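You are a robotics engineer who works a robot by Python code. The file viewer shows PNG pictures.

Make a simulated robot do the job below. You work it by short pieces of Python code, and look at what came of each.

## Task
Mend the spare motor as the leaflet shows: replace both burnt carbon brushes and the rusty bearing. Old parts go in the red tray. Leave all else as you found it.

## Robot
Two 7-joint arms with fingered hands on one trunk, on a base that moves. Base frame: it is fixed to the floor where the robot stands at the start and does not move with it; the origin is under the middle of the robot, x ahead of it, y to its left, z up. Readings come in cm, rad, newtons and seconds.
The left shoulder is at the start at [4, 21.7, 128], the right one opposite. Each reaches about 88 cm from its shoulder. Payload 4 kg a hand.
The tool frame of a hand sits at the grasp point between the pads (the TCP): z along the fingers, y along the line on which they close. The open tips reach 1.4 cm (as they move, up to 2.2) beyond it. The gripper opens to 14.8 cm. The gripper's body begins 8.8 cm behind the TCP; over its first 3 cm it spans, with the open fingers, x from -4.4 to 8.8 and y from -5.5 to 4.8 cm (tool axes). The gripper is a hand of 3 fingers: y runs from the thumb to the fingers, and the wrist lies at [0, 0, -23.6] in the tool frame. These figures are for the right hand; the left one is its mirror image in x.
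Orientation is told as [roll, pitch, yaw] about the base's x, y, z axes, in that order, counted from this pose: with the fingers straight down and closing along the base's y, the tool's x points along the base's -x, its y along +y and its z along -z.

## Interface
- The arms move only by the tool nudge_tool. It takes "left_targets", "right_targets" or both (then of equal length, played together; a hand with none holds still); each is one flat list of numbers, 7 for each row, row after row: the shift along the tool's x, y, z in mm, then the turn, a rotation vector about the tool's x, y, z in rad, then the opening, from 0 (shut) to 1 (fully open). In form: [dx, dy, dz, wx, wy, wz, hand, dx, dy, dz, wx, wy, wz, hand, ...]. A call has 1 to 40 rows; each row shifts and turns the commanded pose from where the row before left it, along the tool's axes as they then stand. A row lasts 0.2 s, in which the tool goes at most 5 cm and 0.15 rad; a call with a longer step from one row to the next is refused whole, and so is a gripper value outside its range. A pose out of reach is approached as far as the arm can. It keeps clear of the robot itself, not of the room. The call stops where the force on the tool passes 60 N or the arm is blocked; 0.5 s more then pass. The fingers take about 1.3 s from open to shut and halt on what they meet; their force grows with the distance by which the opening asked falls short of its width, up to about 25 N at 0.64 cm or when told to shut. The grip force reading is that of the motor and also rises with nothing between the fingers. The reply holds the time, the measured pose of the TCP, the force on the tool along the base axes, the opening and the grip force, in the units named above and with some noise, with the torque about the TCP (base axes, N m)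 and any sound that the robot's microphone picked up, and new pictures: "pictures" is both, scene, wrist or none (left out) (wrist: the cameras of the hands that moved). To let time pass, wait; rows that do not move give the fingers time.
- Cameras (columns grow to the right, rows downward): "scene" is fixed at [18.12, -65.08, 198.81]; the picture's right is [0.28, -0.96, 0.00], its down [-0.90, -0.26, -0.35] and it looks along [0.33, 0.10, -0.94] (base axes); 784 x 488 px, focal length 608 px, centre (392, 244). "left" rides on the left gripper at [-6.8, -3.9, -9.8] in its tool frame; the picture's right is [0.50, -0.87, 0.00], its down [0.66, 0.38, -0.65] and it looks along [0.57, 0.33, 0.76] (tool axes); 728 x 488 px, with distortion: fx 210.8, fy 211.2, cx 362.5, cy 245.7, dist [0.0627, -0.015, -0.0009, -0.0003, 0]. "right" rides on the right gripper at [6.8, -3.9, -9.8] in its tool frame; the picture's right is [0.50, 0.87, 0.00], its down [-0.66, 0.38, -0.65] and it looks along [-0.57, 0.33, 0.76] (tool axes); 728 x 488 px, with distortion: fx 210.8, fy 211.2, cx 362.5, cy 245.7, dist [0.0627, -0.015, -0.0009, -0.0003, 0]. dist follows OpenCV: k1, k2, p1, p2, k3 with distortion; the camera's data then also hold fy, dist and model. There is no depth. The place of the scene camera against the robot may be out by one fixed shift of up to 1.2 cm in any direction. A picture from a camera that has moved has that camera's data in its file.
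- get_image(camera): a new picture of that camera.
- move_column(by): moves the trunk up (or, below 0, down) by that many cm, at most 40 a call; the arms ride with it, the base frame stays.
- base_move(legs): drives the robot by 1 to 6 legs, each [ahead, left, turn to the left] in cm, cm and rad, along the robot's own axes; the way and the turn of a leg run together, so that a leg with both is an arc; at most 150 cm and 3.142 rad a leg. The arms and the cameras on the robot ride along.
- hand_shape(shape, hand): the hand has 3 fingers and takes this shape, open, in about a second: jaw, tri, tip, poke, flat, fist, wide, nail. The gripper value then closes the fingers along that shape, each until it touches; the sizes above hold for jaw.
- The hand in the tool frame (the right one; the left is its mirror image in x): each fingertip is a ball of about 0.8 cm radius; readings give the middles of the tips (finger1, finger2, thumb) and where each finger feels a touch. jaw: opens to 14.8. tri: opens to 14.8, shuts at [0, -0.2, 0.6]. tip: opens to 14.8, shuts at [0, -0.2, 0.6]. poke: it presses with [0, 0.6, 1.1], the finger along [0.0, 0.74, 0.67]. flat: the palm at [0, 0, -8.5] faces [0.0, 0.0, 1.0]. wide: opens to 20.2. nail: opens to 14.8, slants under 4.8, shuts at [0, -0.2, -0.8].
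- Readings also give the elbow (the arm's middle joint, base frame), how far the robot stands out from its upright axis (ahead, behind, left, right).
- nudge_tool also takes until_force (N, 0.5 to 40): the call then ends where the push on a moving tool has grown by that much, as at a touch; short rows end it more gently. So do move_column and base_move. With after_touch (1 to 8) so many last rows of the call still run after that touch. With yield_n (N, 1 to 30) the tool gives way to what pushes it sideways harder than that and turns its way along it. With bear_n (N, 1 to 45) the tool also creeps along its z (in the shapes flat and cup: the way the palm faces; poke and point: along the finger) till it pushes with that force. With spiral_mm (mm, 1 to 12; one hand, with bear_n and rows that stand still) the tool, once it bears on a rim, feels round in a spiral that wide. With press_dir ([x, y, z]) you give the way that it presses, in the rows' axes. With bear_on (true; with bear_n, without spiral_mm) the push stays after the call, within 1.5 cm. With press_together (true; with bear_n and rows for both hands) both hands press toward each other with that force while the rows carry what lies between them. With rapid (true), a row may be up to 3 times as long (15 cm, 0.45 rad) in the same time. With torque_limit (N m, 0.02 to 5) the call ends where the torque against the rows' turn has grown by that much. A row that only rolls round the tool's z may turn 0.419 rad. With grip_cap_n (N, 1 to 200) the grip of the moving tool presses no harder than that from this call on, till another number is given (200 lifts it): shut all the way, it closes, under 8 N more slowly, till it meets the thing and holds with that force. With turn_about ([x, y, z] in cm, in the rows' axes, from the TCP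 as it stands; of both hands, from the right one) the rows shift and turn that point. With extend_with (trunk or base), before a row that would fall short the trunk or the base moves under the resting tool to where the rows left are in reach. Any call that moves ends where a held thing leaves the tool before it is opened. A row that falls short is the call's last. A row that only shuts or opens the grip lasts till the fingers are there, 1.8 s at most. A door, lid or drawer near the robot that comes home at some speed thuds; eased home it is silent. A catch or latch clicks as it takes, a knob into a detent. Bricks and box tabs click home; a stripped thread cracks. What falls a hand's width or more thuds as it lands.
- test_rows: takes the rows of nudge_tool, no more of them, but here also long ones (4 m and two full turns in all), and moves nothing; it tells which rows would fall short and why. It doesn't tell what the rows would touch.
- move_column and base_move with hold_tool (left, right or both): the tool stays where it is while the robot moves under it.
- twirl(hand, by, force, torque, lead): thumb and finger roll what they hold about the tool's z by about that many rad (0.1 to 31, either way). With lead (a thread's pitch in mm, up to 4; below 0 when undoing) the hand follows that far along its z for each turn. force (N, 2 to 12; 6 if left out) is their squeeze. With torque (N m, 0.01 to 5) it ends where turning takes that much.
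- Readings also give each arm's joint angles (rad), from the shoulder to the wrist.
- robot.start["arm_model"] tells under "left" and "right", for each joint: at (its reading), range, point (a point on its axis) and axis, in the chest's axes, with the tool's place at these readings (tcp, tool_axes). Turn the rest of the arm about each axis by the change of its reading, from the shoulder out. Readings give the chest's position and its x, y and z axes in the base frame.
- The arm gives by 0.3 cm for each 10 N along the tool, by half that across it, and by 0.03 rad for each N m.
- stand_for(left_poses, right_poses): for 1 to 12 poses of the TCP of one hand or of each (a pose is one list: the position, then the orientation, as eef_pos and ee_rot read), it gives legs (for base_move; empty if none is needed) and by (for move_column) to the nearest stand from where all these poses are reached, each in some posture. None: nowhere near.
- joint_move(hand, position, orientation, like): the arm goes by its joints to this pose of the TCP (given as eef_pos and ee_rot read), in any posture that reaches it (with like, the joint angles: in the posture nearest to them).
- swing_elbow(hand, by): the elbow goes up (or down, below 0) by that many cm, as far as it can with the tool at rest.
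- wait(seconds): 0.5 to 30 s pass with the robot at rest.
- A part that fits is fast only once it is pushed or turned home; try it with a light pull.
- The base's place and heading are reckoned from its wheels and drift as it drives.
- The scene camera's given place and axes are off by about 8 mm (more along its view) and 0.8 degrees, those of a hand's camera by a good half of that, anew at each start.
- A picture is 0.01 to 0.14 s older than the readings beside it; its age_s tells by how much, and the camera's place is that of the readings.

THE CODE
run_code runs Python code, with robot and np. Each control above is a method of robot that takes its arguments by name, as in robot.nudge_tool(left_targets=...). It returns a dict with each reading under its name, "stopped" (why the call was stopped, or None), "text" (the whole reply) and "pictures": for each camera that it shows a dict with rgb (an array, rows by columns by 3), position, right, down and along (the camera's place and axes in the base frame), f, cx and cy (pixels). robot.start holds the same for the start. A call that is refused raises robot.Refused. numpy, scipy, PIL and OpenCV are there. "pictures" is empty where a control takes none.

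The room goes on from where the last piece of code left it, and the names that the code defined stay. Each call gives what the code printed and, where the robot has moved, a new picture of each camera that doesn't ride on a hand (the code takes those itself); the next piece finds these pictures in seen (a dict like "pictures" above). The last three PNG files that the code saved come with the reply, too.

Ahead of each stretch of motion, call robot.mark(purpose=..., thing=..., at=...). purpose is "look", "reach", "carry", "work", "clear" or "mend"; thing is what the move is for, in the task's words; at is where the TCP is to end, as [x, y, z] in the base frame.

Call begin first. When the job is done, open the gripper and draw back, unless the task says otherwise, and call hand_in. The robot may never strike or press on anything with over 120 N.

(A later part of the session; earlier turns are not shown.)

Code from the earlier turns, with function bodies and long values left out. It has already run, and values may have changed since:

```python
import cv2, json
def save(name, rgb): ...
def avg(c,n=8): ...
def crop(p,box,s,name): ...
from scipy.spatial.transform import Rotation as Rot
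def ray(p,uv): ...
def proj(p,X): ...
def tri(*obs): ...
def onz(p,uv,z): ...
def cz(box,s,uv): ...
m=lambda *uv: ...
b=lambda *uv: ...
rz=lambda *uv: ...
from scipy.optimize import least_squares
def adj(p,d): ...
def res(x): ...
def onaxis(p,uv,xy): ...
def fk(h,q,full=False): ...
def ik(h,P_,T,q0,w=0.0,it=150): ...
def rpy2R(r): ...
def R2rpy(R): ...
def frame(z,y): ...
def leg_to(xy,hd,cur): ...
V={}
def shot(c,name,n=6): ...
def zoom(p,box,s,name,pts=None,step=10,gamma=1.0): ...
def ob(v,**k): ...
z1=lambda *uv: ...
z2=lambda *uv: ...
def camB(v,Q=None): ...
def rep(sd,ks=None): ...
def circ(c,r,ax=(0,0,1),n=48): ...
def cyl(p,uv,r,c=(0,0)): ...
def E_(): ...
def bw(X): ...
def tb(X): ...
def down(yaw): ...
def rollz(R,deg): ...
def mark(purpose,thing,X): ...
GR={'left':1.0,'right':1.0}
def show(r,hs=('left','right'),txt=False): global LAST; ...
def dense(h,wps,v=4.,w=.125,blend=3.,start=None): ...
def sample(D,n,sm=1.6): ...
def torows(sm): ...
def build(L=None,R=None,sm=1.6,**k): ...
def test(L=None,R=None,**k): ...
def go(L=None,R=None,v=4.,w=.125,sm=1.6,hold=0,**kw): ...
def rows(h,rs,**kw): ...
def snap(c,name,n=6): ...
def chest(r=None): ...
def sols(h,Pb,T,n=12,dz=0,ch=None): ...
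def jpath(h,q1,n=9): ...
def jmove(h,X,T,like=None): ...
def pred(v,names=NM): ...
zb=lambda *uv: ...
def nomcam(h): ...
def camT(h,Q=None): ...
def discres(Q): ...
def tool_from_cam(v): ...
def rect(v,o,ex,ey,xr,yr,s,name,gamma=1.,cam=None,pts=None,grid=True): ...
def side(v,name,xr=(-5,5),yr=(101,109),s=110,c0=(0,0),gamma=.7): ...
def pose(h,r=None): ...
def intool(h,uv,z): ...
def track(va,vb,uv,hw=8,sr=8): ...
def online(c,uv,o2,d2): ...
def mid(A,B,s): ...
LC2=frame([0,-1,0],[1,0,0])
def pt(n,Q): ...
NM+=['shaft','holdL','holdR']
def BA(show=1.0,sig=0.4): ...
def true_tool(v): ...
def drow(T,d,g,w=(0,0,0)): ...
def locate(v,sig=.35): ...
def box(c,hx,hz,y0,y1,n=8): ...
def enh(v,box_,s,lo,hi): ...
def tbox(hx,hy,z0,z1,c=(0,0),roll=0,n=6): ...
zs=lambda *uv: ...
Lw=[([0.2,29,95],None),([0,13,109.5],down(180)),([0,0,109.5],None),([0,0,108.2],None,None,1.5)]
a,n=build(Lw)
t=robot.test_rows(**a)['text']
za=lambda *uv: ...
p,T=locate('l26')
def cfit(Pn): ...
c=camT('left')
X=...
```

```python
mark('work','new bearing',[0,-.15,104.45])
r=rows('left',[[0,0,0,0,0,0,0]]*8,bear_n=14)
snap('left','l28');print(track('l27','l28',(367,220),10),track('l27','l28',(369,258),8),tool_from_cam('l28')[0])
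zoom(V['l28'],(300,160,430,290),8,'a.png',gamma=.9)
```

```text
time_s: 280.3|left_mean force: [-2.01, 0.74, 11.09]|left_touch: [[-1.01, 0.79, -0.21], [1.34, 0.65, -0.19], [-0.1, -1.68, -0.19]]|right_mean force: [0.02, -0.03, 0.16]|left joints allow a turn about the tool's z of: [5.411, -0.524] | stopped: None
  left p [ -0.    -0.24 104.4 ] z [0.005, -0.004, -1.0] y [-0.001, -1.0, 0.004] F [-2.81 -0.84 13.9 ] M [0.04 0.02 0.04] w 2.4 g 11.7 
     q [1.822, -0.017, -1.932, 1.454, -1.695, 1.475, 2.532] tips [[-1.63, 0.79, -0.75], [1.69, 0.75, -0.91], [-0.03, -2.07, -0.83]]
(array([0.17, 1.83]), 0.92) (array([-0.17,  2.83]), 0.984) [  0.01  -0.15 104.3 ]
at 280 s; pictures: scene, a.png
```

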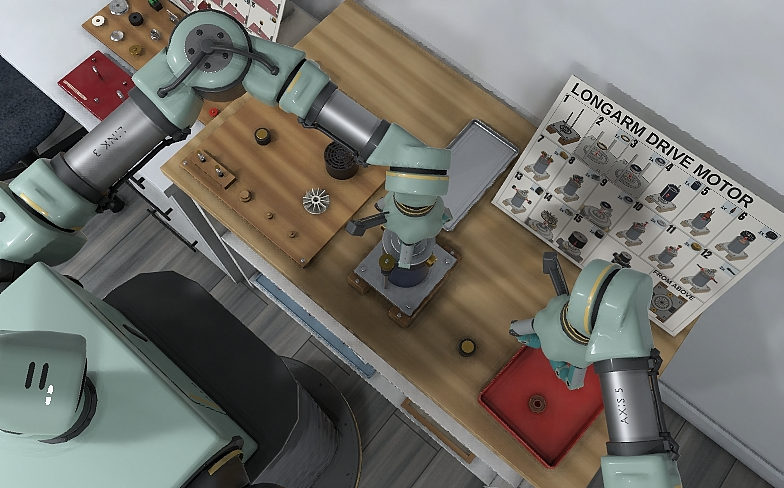

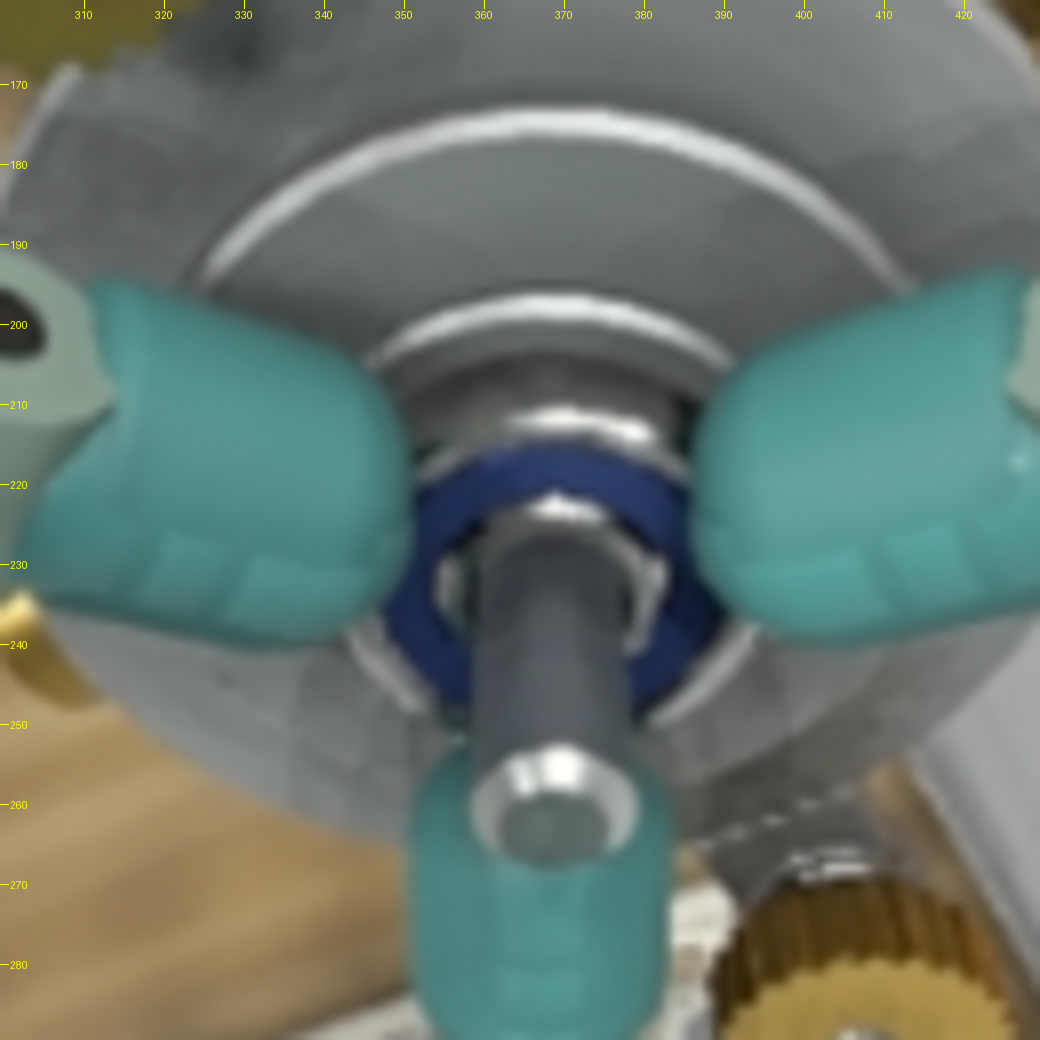

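```python
mark('clear','new bearing',[0,0,109.5])
r=rows('left',[[0,0,0,0,0,0,.24]])
Lw=[([0,-.1,109.5],None,None,2.5),([-3,14,110],down(180)),([-8.5,42,100],None,.14),([-8.5,44.8,94],None)]
a,n=build(Lw);t=robot.test_rows(**a)['text'];print(t)
if 'every row is in reach' in t:
    mark('reach','new brush for the left holder',[-8.5,44.8,94]);go(Lw,hold=1)
    snap('left','l29',12);print(tool_from_cam('l29')[0]);zoom(V['l29'],(240,110,460,290),6,'a.png',pred('l29',['nb1','nb2','bFL']),gamma=.9)
    zoom(snap('scene','s13'),(375,205,445,275),12,'b.png')
```

```text
time_s: 282.9|left_mean force: [-0.25, -0.36, 0.5]|right_mean force: [0.05, 0.05, 0.12]|left joints allow a turn about the tool's z of: [5.411, -0.524] | stopped: None
  left p [ -0.03  -0.32 104.41] z [0.003, -0.002, -1.0] y [-0.001, -1.0, 0.002] F [-0.7   0.34  0.1 ] M [ 0.01 -0.03  0.01] w 3.54 g 0.1 
     q [1.827, -0.017, -1.93, 1.463, -1.695, 1.475, 2.539] tips [[-2.18, 1.24, -0.87], [2.21, 1.35, -0.81], [0.01, -2.65, -0.77]]
every row is in reach
left fingertips at the last pose, as now bent (base frame): [[62.4, -16.3, 93.9], [66.4, -18.1, 94.0], [66.0, -13.6, 94.0]]
time_s: 287.7|left joints allow a turn about the tool's z of: [5.061, -1.047] | stopped: None
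  left p [-8.4  44.76 93.19] z [0.002, -0.001, -1.0] y [0.003, -1.0, 0.001] F [ 0.42 -0.69  0.4 ] M [-0.02 -0.03 -0.01] w 2.03 g 0.0 
     q [1.703, 1.178, -2.149, 2.03, -2.117, 1.344, 2.077] tips [[-1.58, 0.91, -0.81], [1.64, 0.9, -0.78], [0.04, -1.83, -0.79]]
[-8.43 44.82 93.24]
at 288 s; pictures: scene, a.png, b.png
```

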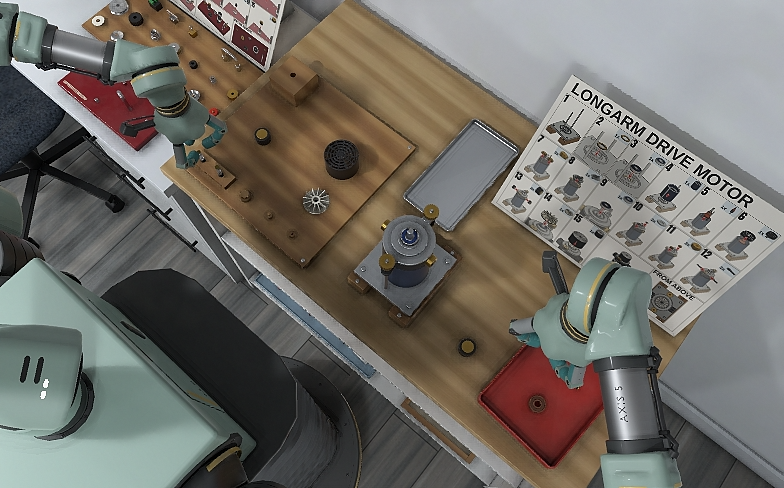

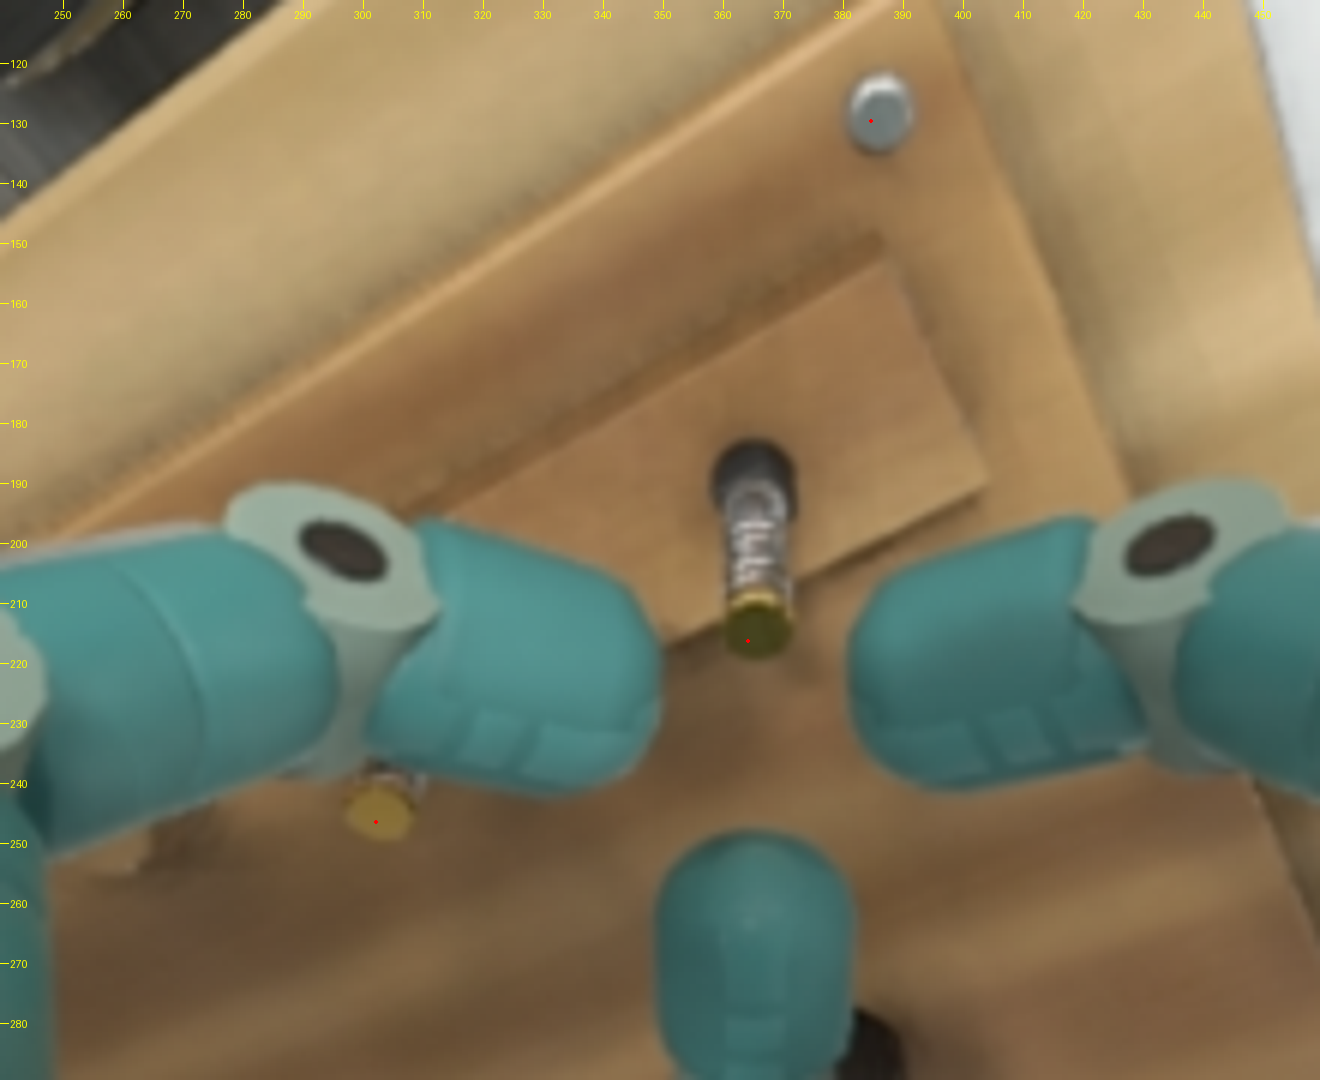

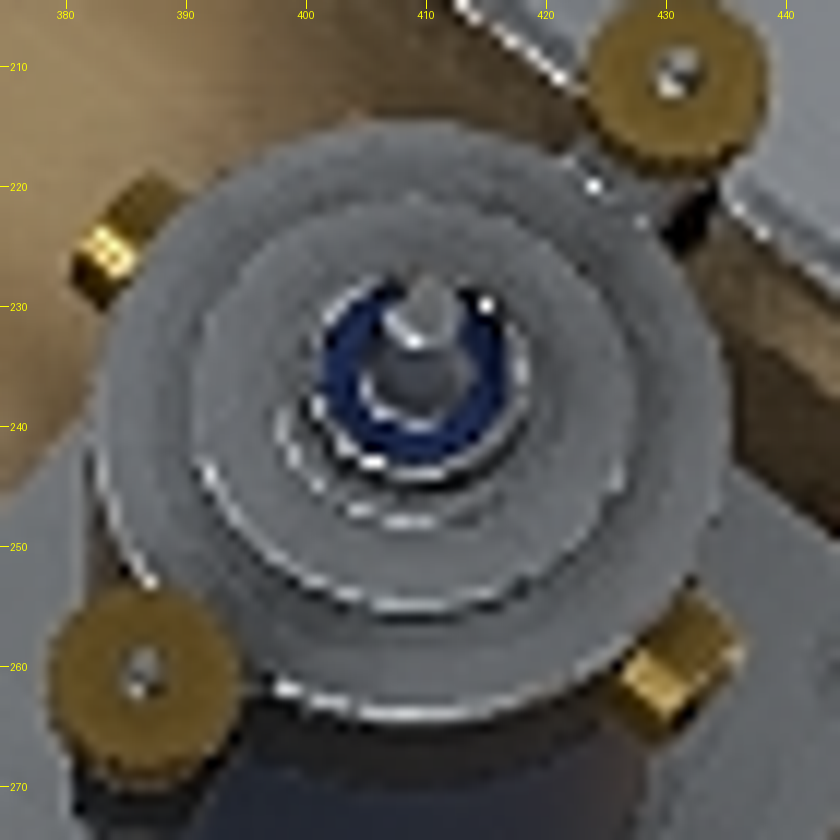

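```python
snap('left','l29',30)
za=lambda *uv:cz((240,110),6,uv)
ob('l29',nb2=za(758,632),nb1=za(380,813),bFL=za(880,115))
sd=BA();rep(sd,['p','bz','left','right','ep1','cap','hold','shaft','nb1','nb2','bFL']);print(true_tool('l29')[0])
save('a.png',np.hstack([enh('l29',(350,175,382,222),20,20,110),enh('l9',(381,353,405,388),20,10,90)[:700].repeat(1,0) if False else cv2.copyMakeBorder(enh('l9',(381,353,405,388),20,10,90),0,240,0,0,cv2.BORDER_CONSTANT)]))
```

```text
cost 106.7 n 194
  res l10 cBR [-0.95 -0.87]
  res l21 cFL [-1.08  1.36]
p [ 5.61  5.39 90.31] +- [0.01 0.01 0.04]
bz [87.29] +- [0.06]
left [-0.13  0.49  0.43] [ 0.22 -0.12 -0.07] +- [0.03 0.03 0.05] [0.07 0.07 0.07]
right [ 0.29 -0.05 -0.59] [-0.12  0.14 -0.23] +- [0.03 0.04 0.06] [0.07 0.08 0.07]
ep1 [ 54.02 -60.09] -24.43 +- [0.02 0.03] 0.06
cap [  6.42 101.57] +- [0.05 0.03]
hold [5.23] +- [0.05]
shaft [106.88] +- [0.03]
nb1 [-8.5  39.84 91.77] +- [0.06 0.08 0.09]
nb2 [-8.47 44.86 91.77] +- [0.07 0.08 0.09]
bFL [-11.03  47.88] +- [0.07 0.08]
[-8.41 44.77 93.24]
at 288 s; pictures: a.png
```

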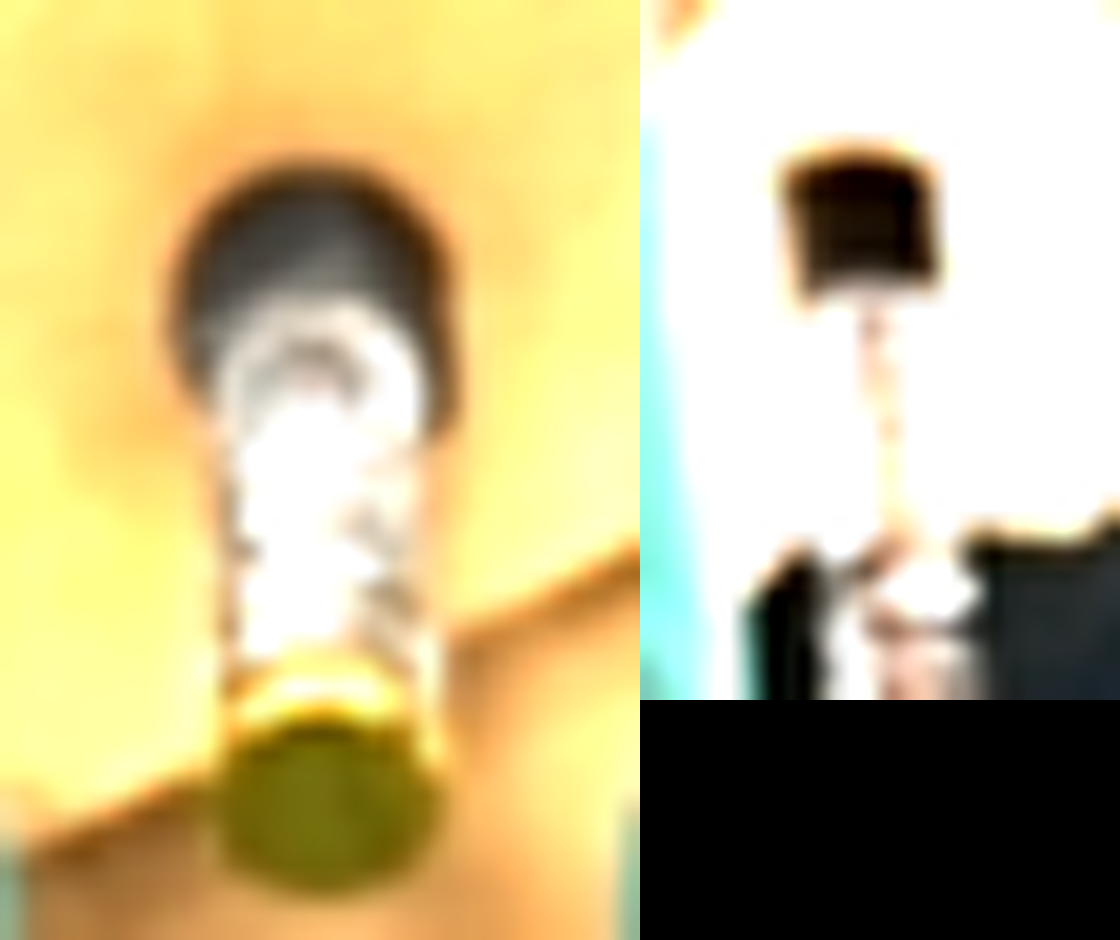

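```python
p,T=true_tool('l29');d=np.array([-8.47,44.86,90.15])-p
mark('reach','new brush for the left holder',[-8.47,44.86,90.15])
r=rows('left',[drow(T,d*[.6,.6,.2],.14),drow(T,d*[.4,.4,.3],.14),drow(T,d*[0,0,.3],.14),drow(T,d*[0,0,.2],.14),[0,0,0,0,0,0,.14]])
snap('left','l30');c=camT('left');print(tool_from_cam('l30')[0])
zoom(V['l30'],(325,180,405,275),11,'a.png',proj(c,np.vstack([circ((0,0,-1.62),.4,n=16),tbox(.4,.4,1.15,1.9)])),gamma=.8)
```

```text
time_s: 289.0|left joints allow a turn about the tool's z of: [5.236, -0.873] | stopped: None
  left p [-8.31 44.6  90.14] z [0.0, -0.001, -1.0] y [0.003, -1.0, 0.001] F [-0.55 -0.25 -0.2 ] M [-0.01  0.05  0.  ] w 2.03 g 0.0 
     q [1.614, 1.154, -2.143, 1.988, -2.143, 1.269, 2.117] tips [[-1.58, 0.91, -0.81], [1.64, 0.9, -0.78], [0.04, -1.83, -0.79]]
[-8.55 44.83 90.04]
at 289 s; pictures: scene, a.png
```

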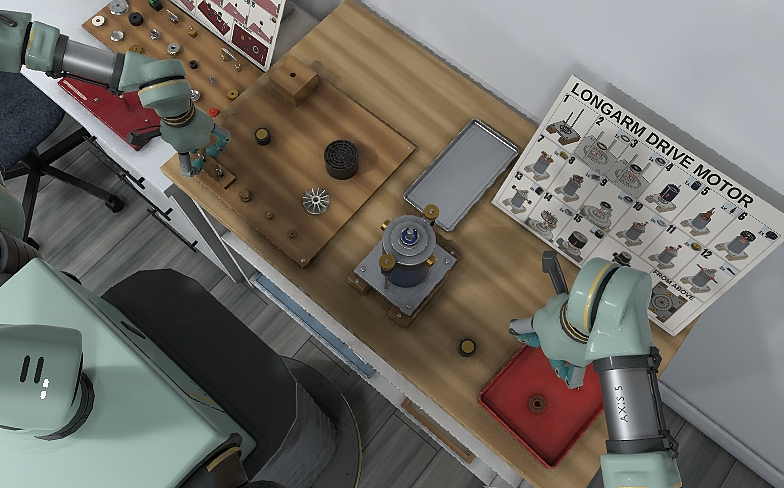

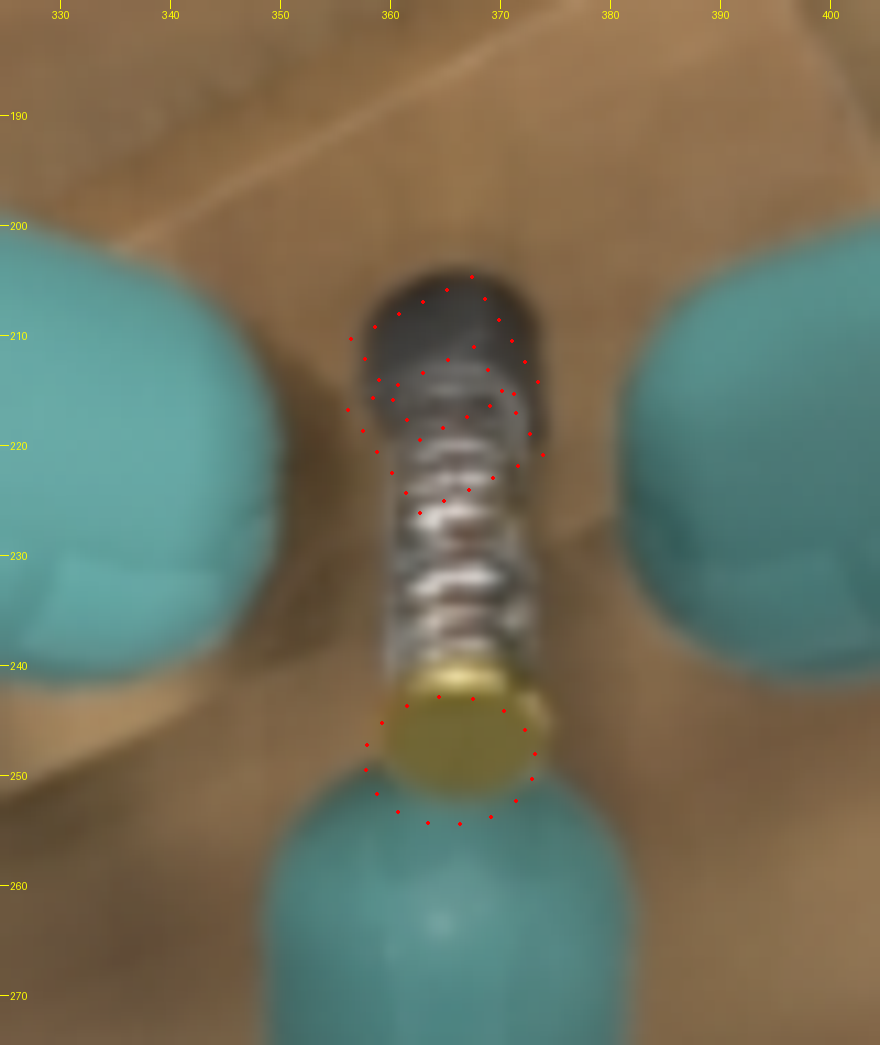

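```python
r=rows('left',[[-.3,-.5,0,0,0,0,.14],[0,0,0,0,0,0,.034],[0,0,0,0,0,0,.034],[0,0,0,0,0,0,.034]],grip_cap_n=12)
snap('left','l31')
zoom(V['l31'],(325,180,405,275),11,'a.png',proj(c,np.vstack([circ((0,0,-1.62),.4,n=16),tbox(.4,.4,1.15,1.9)])),gamma=.8)
```

```text
time_s: 290.8|left_mean force: [-0.03, 0.06, 0.12]|left_touch: [[-0.35, 0.23, -0.87], [0.28, 0.31, -0.88], [0.03, -0.38, -0.9]]|right_mean force: [0.0, 0.17, -0.13]|left joints allow a turn about the tool's z of: [5.236, -0.873] | stopped: None
  left p [-8.34 44.63 90.11] z [0.002, -0.001, -1.0] y [0.003, -1.0, 0.001] F [-0.46 -0.21  0.7 ] M [-0.01 -0.05 -0.02] w 0.58 g 4.4 
     q [1.614, 1.154, -2.143, 1.99, -2.145, 1.267, 2.117] tips [[-0.93, 0.49, -0.86], [0.8, 0.38, -0.9], [-0.03, -0.99, -0.97]]
at 291 s; pictures: scene, a.png
```

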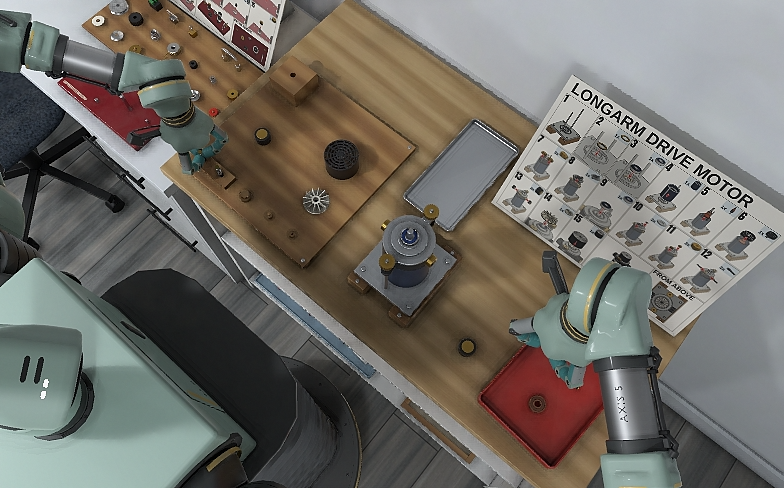

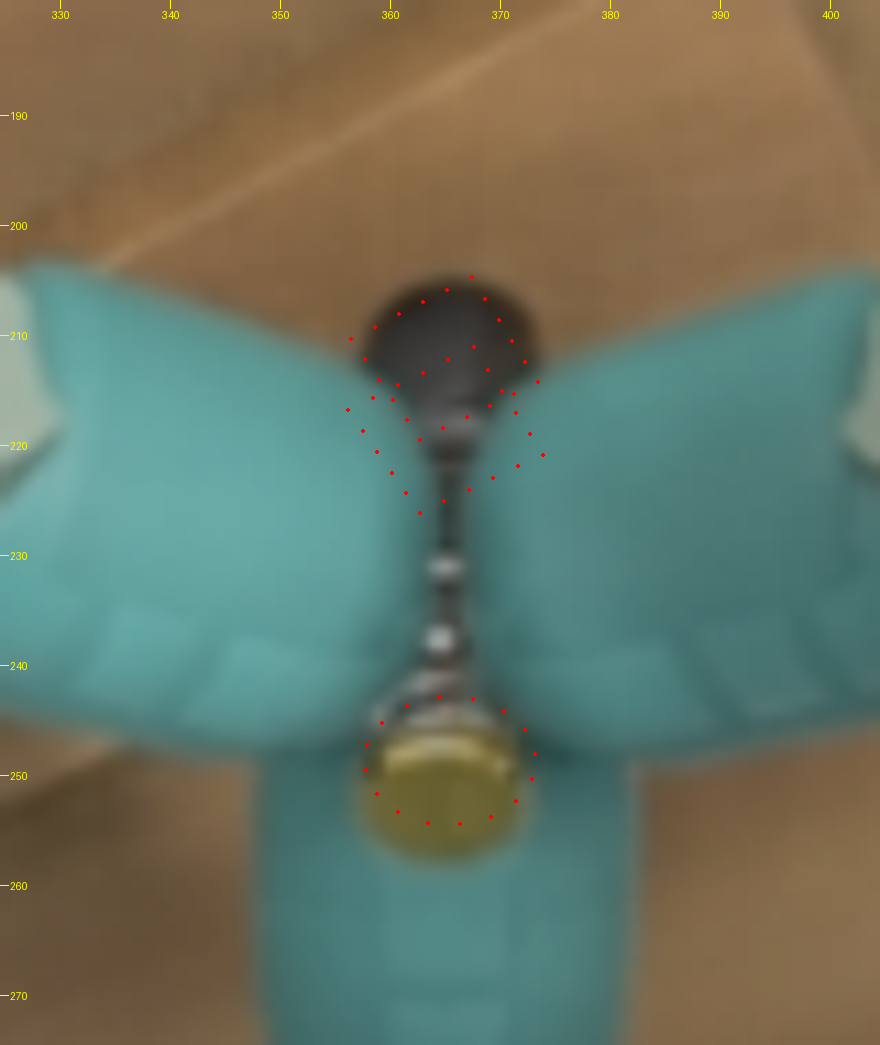

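```python
GB=.034
mark('carry','new brush for the left holder',[-8.47,44.86,93.2])
r=rows('left',[[0,0,-4,0,0,0,GB],[0,0,-8,0,0,0,GB],[0,0,-10,0,0,0,GB],[0,0,-8,0,0,0,GB]])
snap('left','l32',16)
zoom(V['l32'],(335,185,395,265),13,'a.png',proj(c,np.vstack([circ((0,0,-1.85),.4,n=16),tbox(.4,.4,.95,2.75)])),gamma=.7)
zoom(V['l32'],(335,185,395,265),13,'b.png',gamma=.6)
```

```text
time_s: 292.3|left_touch: [[-0.33, 0.2, -0.93], [0.31, 0.24, -0.9], [0.05, -0.39, -0.91]]|left joints allow a turn about the tool's z of: [5.061, -1.047] | stopped: None
  left p [-8.41 44.78 93.11] z [0.002, -0.001, -1.0] y [0.003, -1.0, 0.001] F [ 0.99  0.23 -0.8 ] M [ 0.03 -0.01  0.01] w 0.63 g 5.3 
     q [1.684, 1.185, -2.128, 2.032, -2.128, 1.353, 2.072] tips [[-0.93, 0.49, -0.86], [0.8, 0.38, -0.9], [-0.03, -0.99, -0.97]]
at 292 s; pictures: scene, a.png, b.png
```

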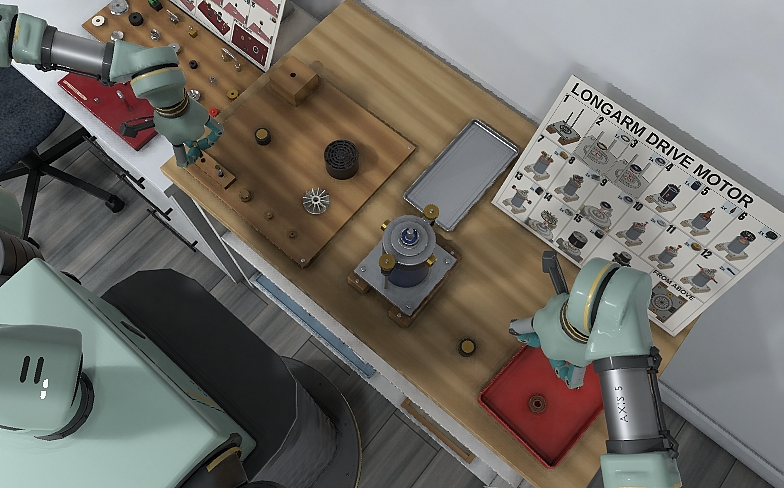

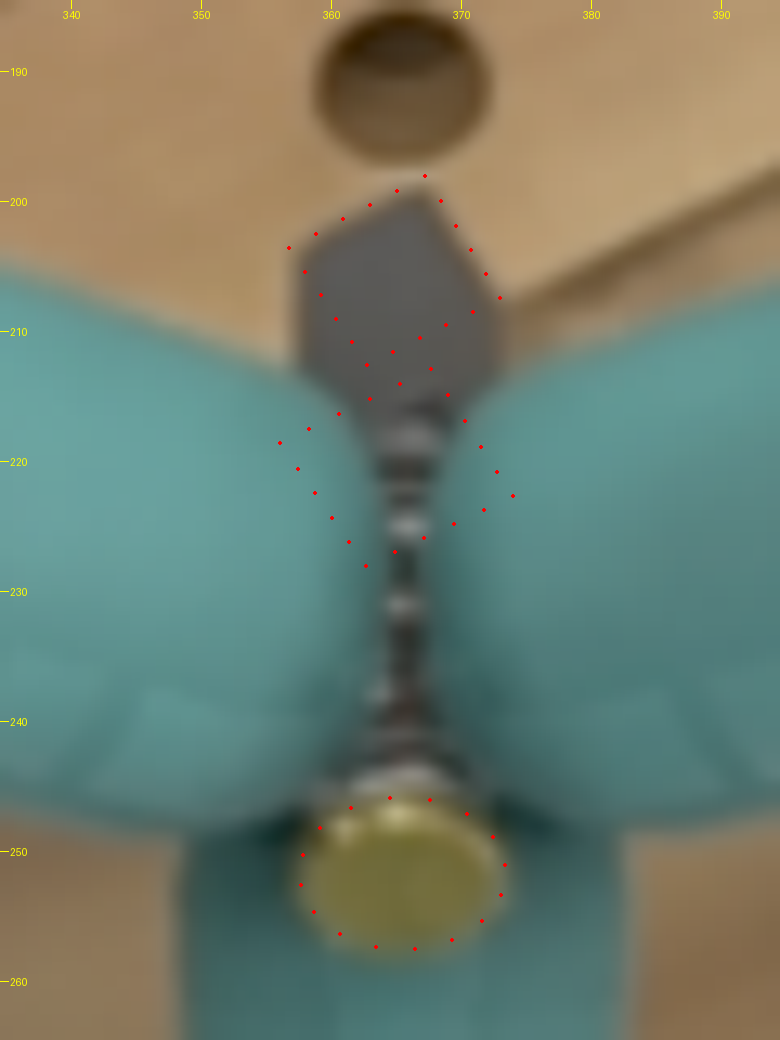

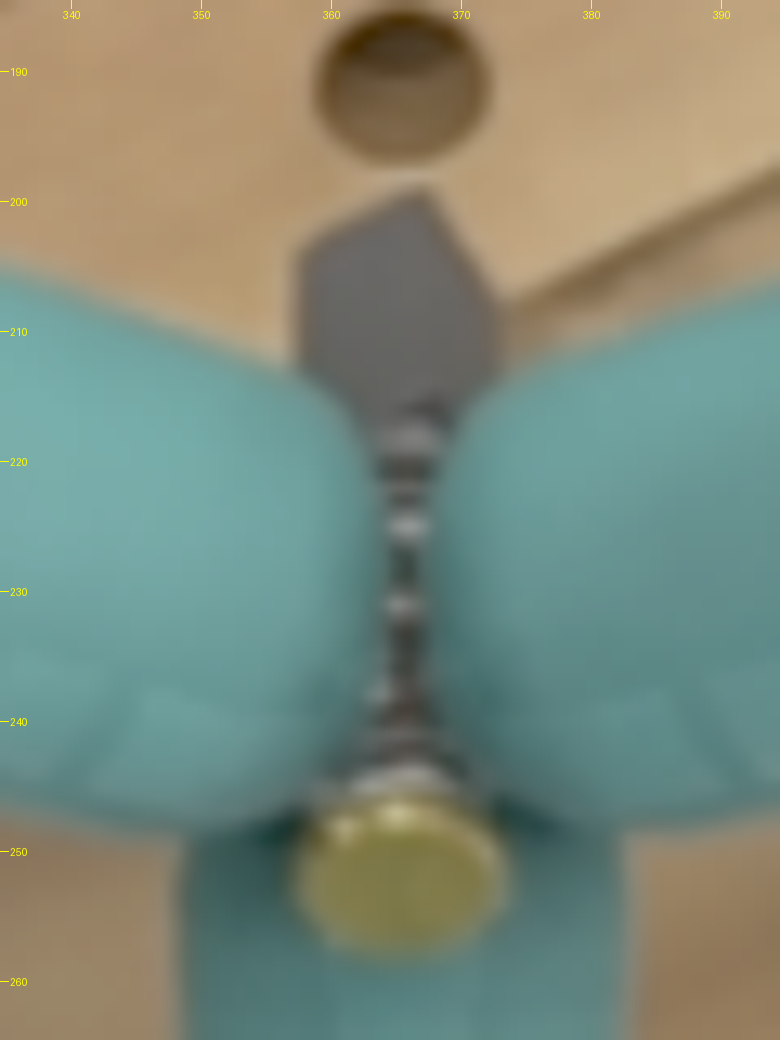

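```python
Lw=[([-8,43,98],None),([-1,16,103],mid(down(180),LC2,.85)),([0,12,101.57],LC2),([0,9.0,101.57],None,None,1.5)]
a,n=build(Lw);t=robot.test_rows(**a)['text'];print(t)
if 'every row is in reach' in t:
    mark('carry','new brush for the left holder',[0,9,101.57]);go(Lw,hold=1)
    snap('left','l33',12);print(tool_from_cam('l33')[0])
    zoom(V['l33'],(200,50,600,350),3.5,'a.png',pred('l33',NM),gamma=.8)
    zoom(V['l33'],(335,175,395,265),12,'b.png',proj(c,np.vstack([circ((0,0,-1.85),.4,n=16),tbox(.4,.4,.95,2.7)])),gamma=.7)
    snap('scene','s14');rect('s14',[0,0,101.57],[0,-1,0],[1,0,0],(-12,-3),(-2,2),120,'c.png')
```

```text
every row is in reach
left fingertips at the last pose, as now bent (base frame): [[58.8, -51.4, 102.4], [58.8, -51.4, 100.7], [57.4, -50.8, 101.5]]
time_s: 298.4|left_touch: [[-0.33, 0.18, -0.87], [0.33, 0.17, -0.91], [0.11, -0.37, -0.95]]|left joints allow a turn about the tool's z of: [5.934, -1.396] | stopped: None
  left p [  0.35   9.15 101.54] z [0.0, -1.0, -0.003] y [1.0, 0.0, -0.0] F [ 0.72  0.11 -0.1 ] M [-0.    0.05 -0.02] w 0.61 g 4.6 
     q [0.948, 0.705, -1.452, 1.511, -0.36, 0.887, 2.449] tips [[-0.93, 0.49, -0.86], [0.95, 0.49, -0.96], [-0.03, -0.99, -0.97]]
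[  0.27   9.21 101.63]
at 298 s; pictures: scene, a.png, b.png, c.png
```

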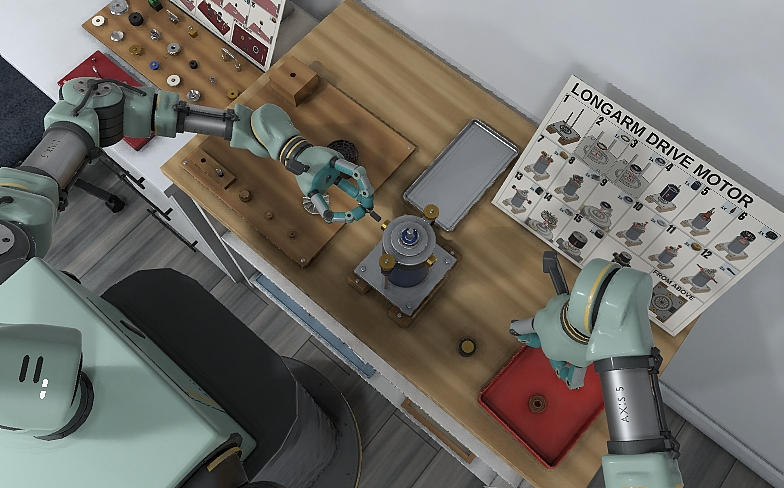

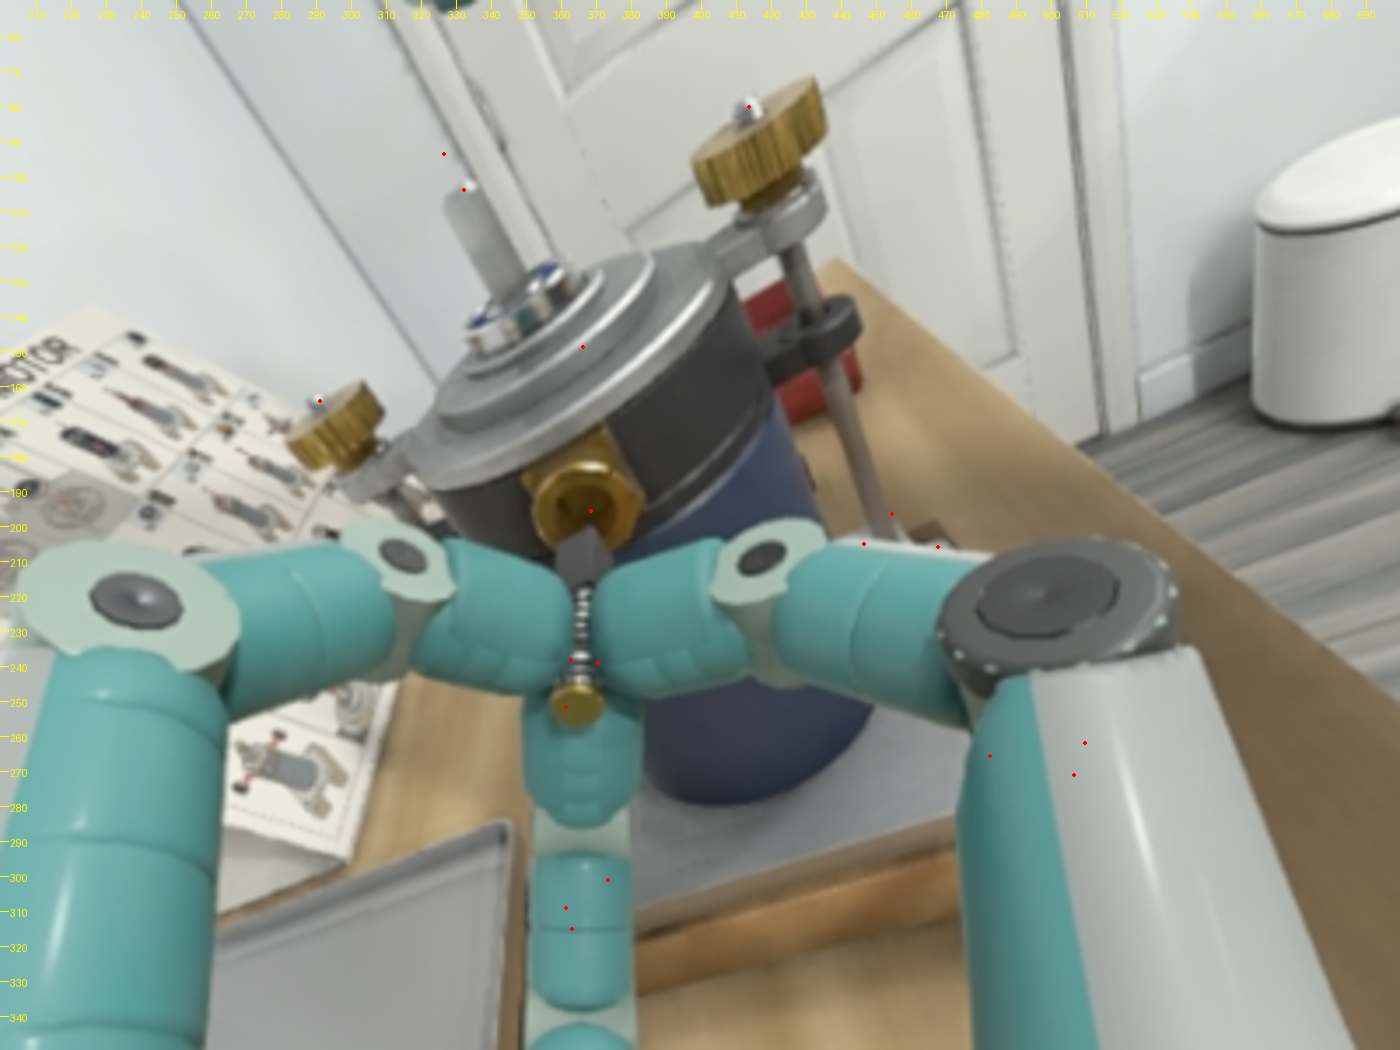

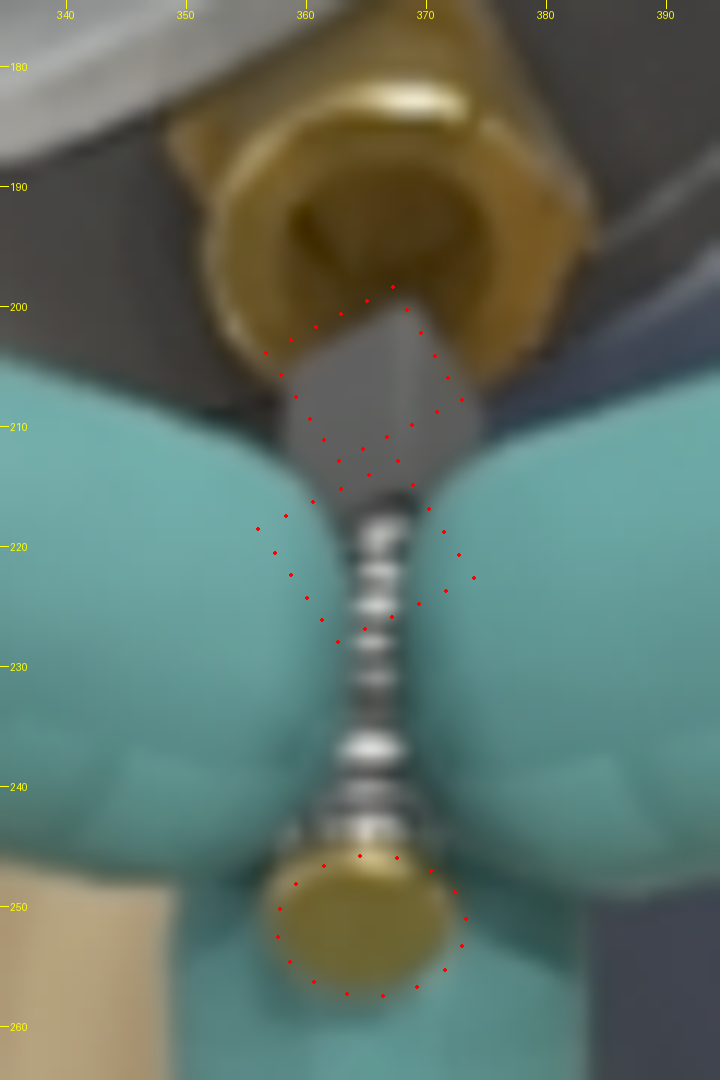

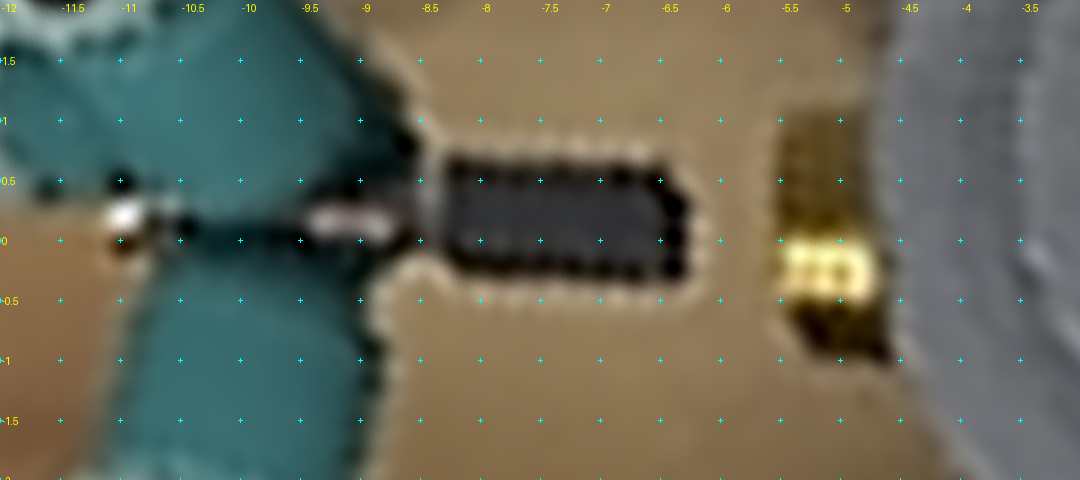

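```python
za=lambda *uv:cz((200,50),3.5,uv);zb=lambda *uv:cz((335,175),12,uv)
ob('l33',holdL=zb(387,255),rodF=za(748,104),rodB=za(317,400),shaft=za(460,190));p,T=locate('l33')
def brushfit(h,corners,term,grip=(0,0)):
    c=camT(h)
    def model(x):
        R=Rot.from_rotvec(x[3:6]).as_matrix();o=x[:3];L=4.6
        return R,o,L
    def f(x):
        R,o,L=model(x);res=[]
        for sg,uv in corners:res+=list((proj(c,o+R@[.4*sg[0],.4*sg[1],L])-uv)/.4)
        res+=list((proj(c,o)-term)/.3);g=o+R[:,2]*(-.9-o[2])/R[2,2];res+=list((g[:2]-grip)/.03);res+=list(x[3:6]/.1)
        return np.array(res)
    so=least_squares(f,[0,0,-1.8,0,0,0]);R,o,L=model(so.x);print('term',o,'tip',o+R[:,2]*L,'rot deg',np.degrees(so.x[3:]),'res',f(so.x).round(1));return R,o,o+R[:,2]*L
Rb_,o_,tip_=brushfit('left',[((-1,-1),zb(405,292)),((-1,1),zb(283,362)),((1,-1),zb(482,402))],zb(356,921),(.03,-.02))
print('tip in bench',p+T@tip_,'dir',T@Rb_[:,2])
print('old brush:');brushfit('left',[((-1,-1),cz((345,185),18,(412,262))),((-1,1),cz((345,185),18,(217,368))),((1,-1),cz((345,185),18,(522,432)))],cz((300,160),8,(522,744)),(.0,-.02))
A=side('l33',None,(-3,3),(103,107.5),110);B=side('l16',None,(-3,3),(103,107.5),110);save('a.png',np.hstack([np.array(A),np.array(B)]))
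```

```text
l33 n [-0.08 -0.03 -0.05] [0.02 0.01 0.07] res [ 0.5 -0.2 -0.3  0.3 -0.2  0.1  0.1 -0.3] tool [  0.22   9.15 101.58]
term [-0.03  0.04 -1.81] tip [ 0.12 -0.05  2.78] rot deg [ 1.12  1.96 -3.25] res [ 0.1 -0.   0.3 -0.  -0.2  0.   0.8  0.1 -1.   1.5  0.2  0.3 -0.6]
tip in bench [  0.16   6.37 101.44] dir [-0.02 -1.   -0.04]
old brush:
term [-0.04  0.01 -1.93] tip [0.04 0.   2.67] rot deg [ 0.08  1.04 -1.6 ] res [-0.3  0.3  0.9 -0.2 -0.4 -0.1  0.5  0.1 -0.7  1.   0.   0.2 -0.3]
cam [ -3.26  18.88 107.92]
cam [ -3.37  17.69 107.8 ]
at 298 s; pictures: a.png
```

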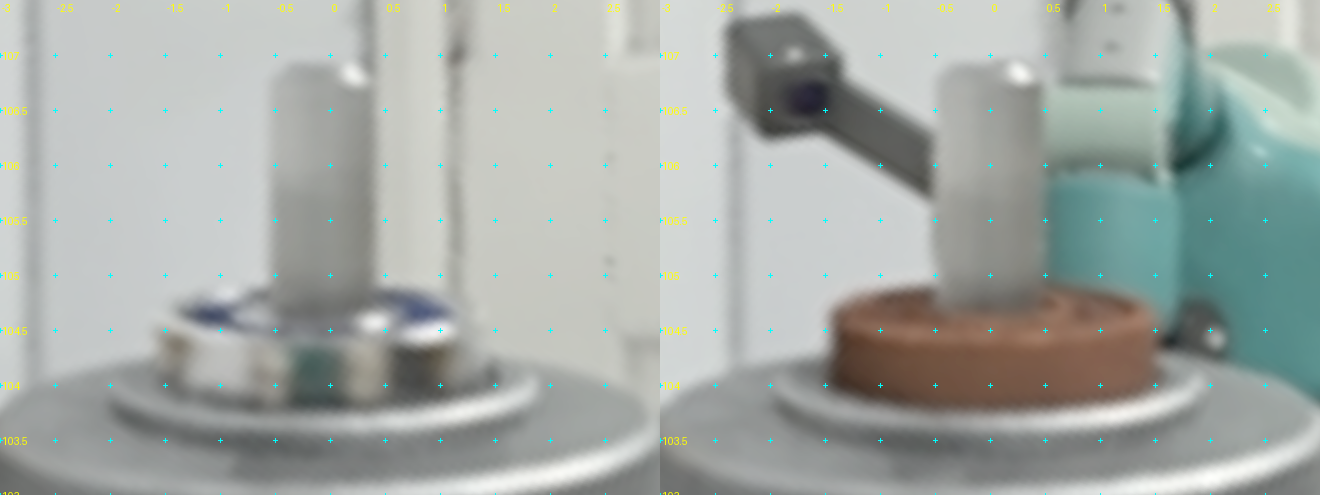

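```python
Rcorr=Rot.from_rotvec(np.radians([-.9,-1.7,2.0])).as_matrix();T2=T@Rcorr
p2=np.array([0,5.5,101.57])-T2@tip_
mark('work','new brush for the left holder',p2)
w=Rot.from_matrix(Rcorr).as_rotvec()
r=rows('left',[drow(T,(p2-p)*[.6,.4,.6],GB,w*.6),drow(T,(p2-p)*[.4,.35,.4],GB,w*.4),drow(T,(p2-p)*[0,.25,0],GB)])
snap('left','l34',12);print(tool_from_cam('l34')[0],p2)
zoom(V['l34'],(335,175,395,265),12,'b.png',proj(c,circ(T2.T@(np.array([0,5.23,101.57])-p2),1.05,T2.T@[0,1,0],24)),gamma=.7)
snap('scene','s15');rect('s15',[0,0,101.57],[0,-1,0],[1,0,0],(-12,-3),(-2,2),120,'c.png')
```

```text
time_s: 299.5|left_touch: [[-0.35, 0.19, -1.0], [0.36, 0.27, -0.88], [-0.07, -0.34, -0.91]]|left joints allow a turn about the tool's z of: [5.934, -1.571] | stopped: None
  left p [  0.2    8.28 101.49] z [0.021, -0.999, 0.031] y [0.999, 0.023, 0.038] F [ 0.62 -0.16  0.  ] M [ 0.01 -0.02 -0.01] w 0.68 g 6.5 
     q [0.904, 0.688, -1.414, 1.517, -0.344, 0.866, 2.391] tips [[-0.83, 0.53, -0.88], [0.73, 0.56, -0.85], [-0.01, -0.96, -1.03]]
[  0.12   8.25 101.48] [  0.01   8.29 101.63]
at 300 s; pictures: scene, b.png, c.png
```

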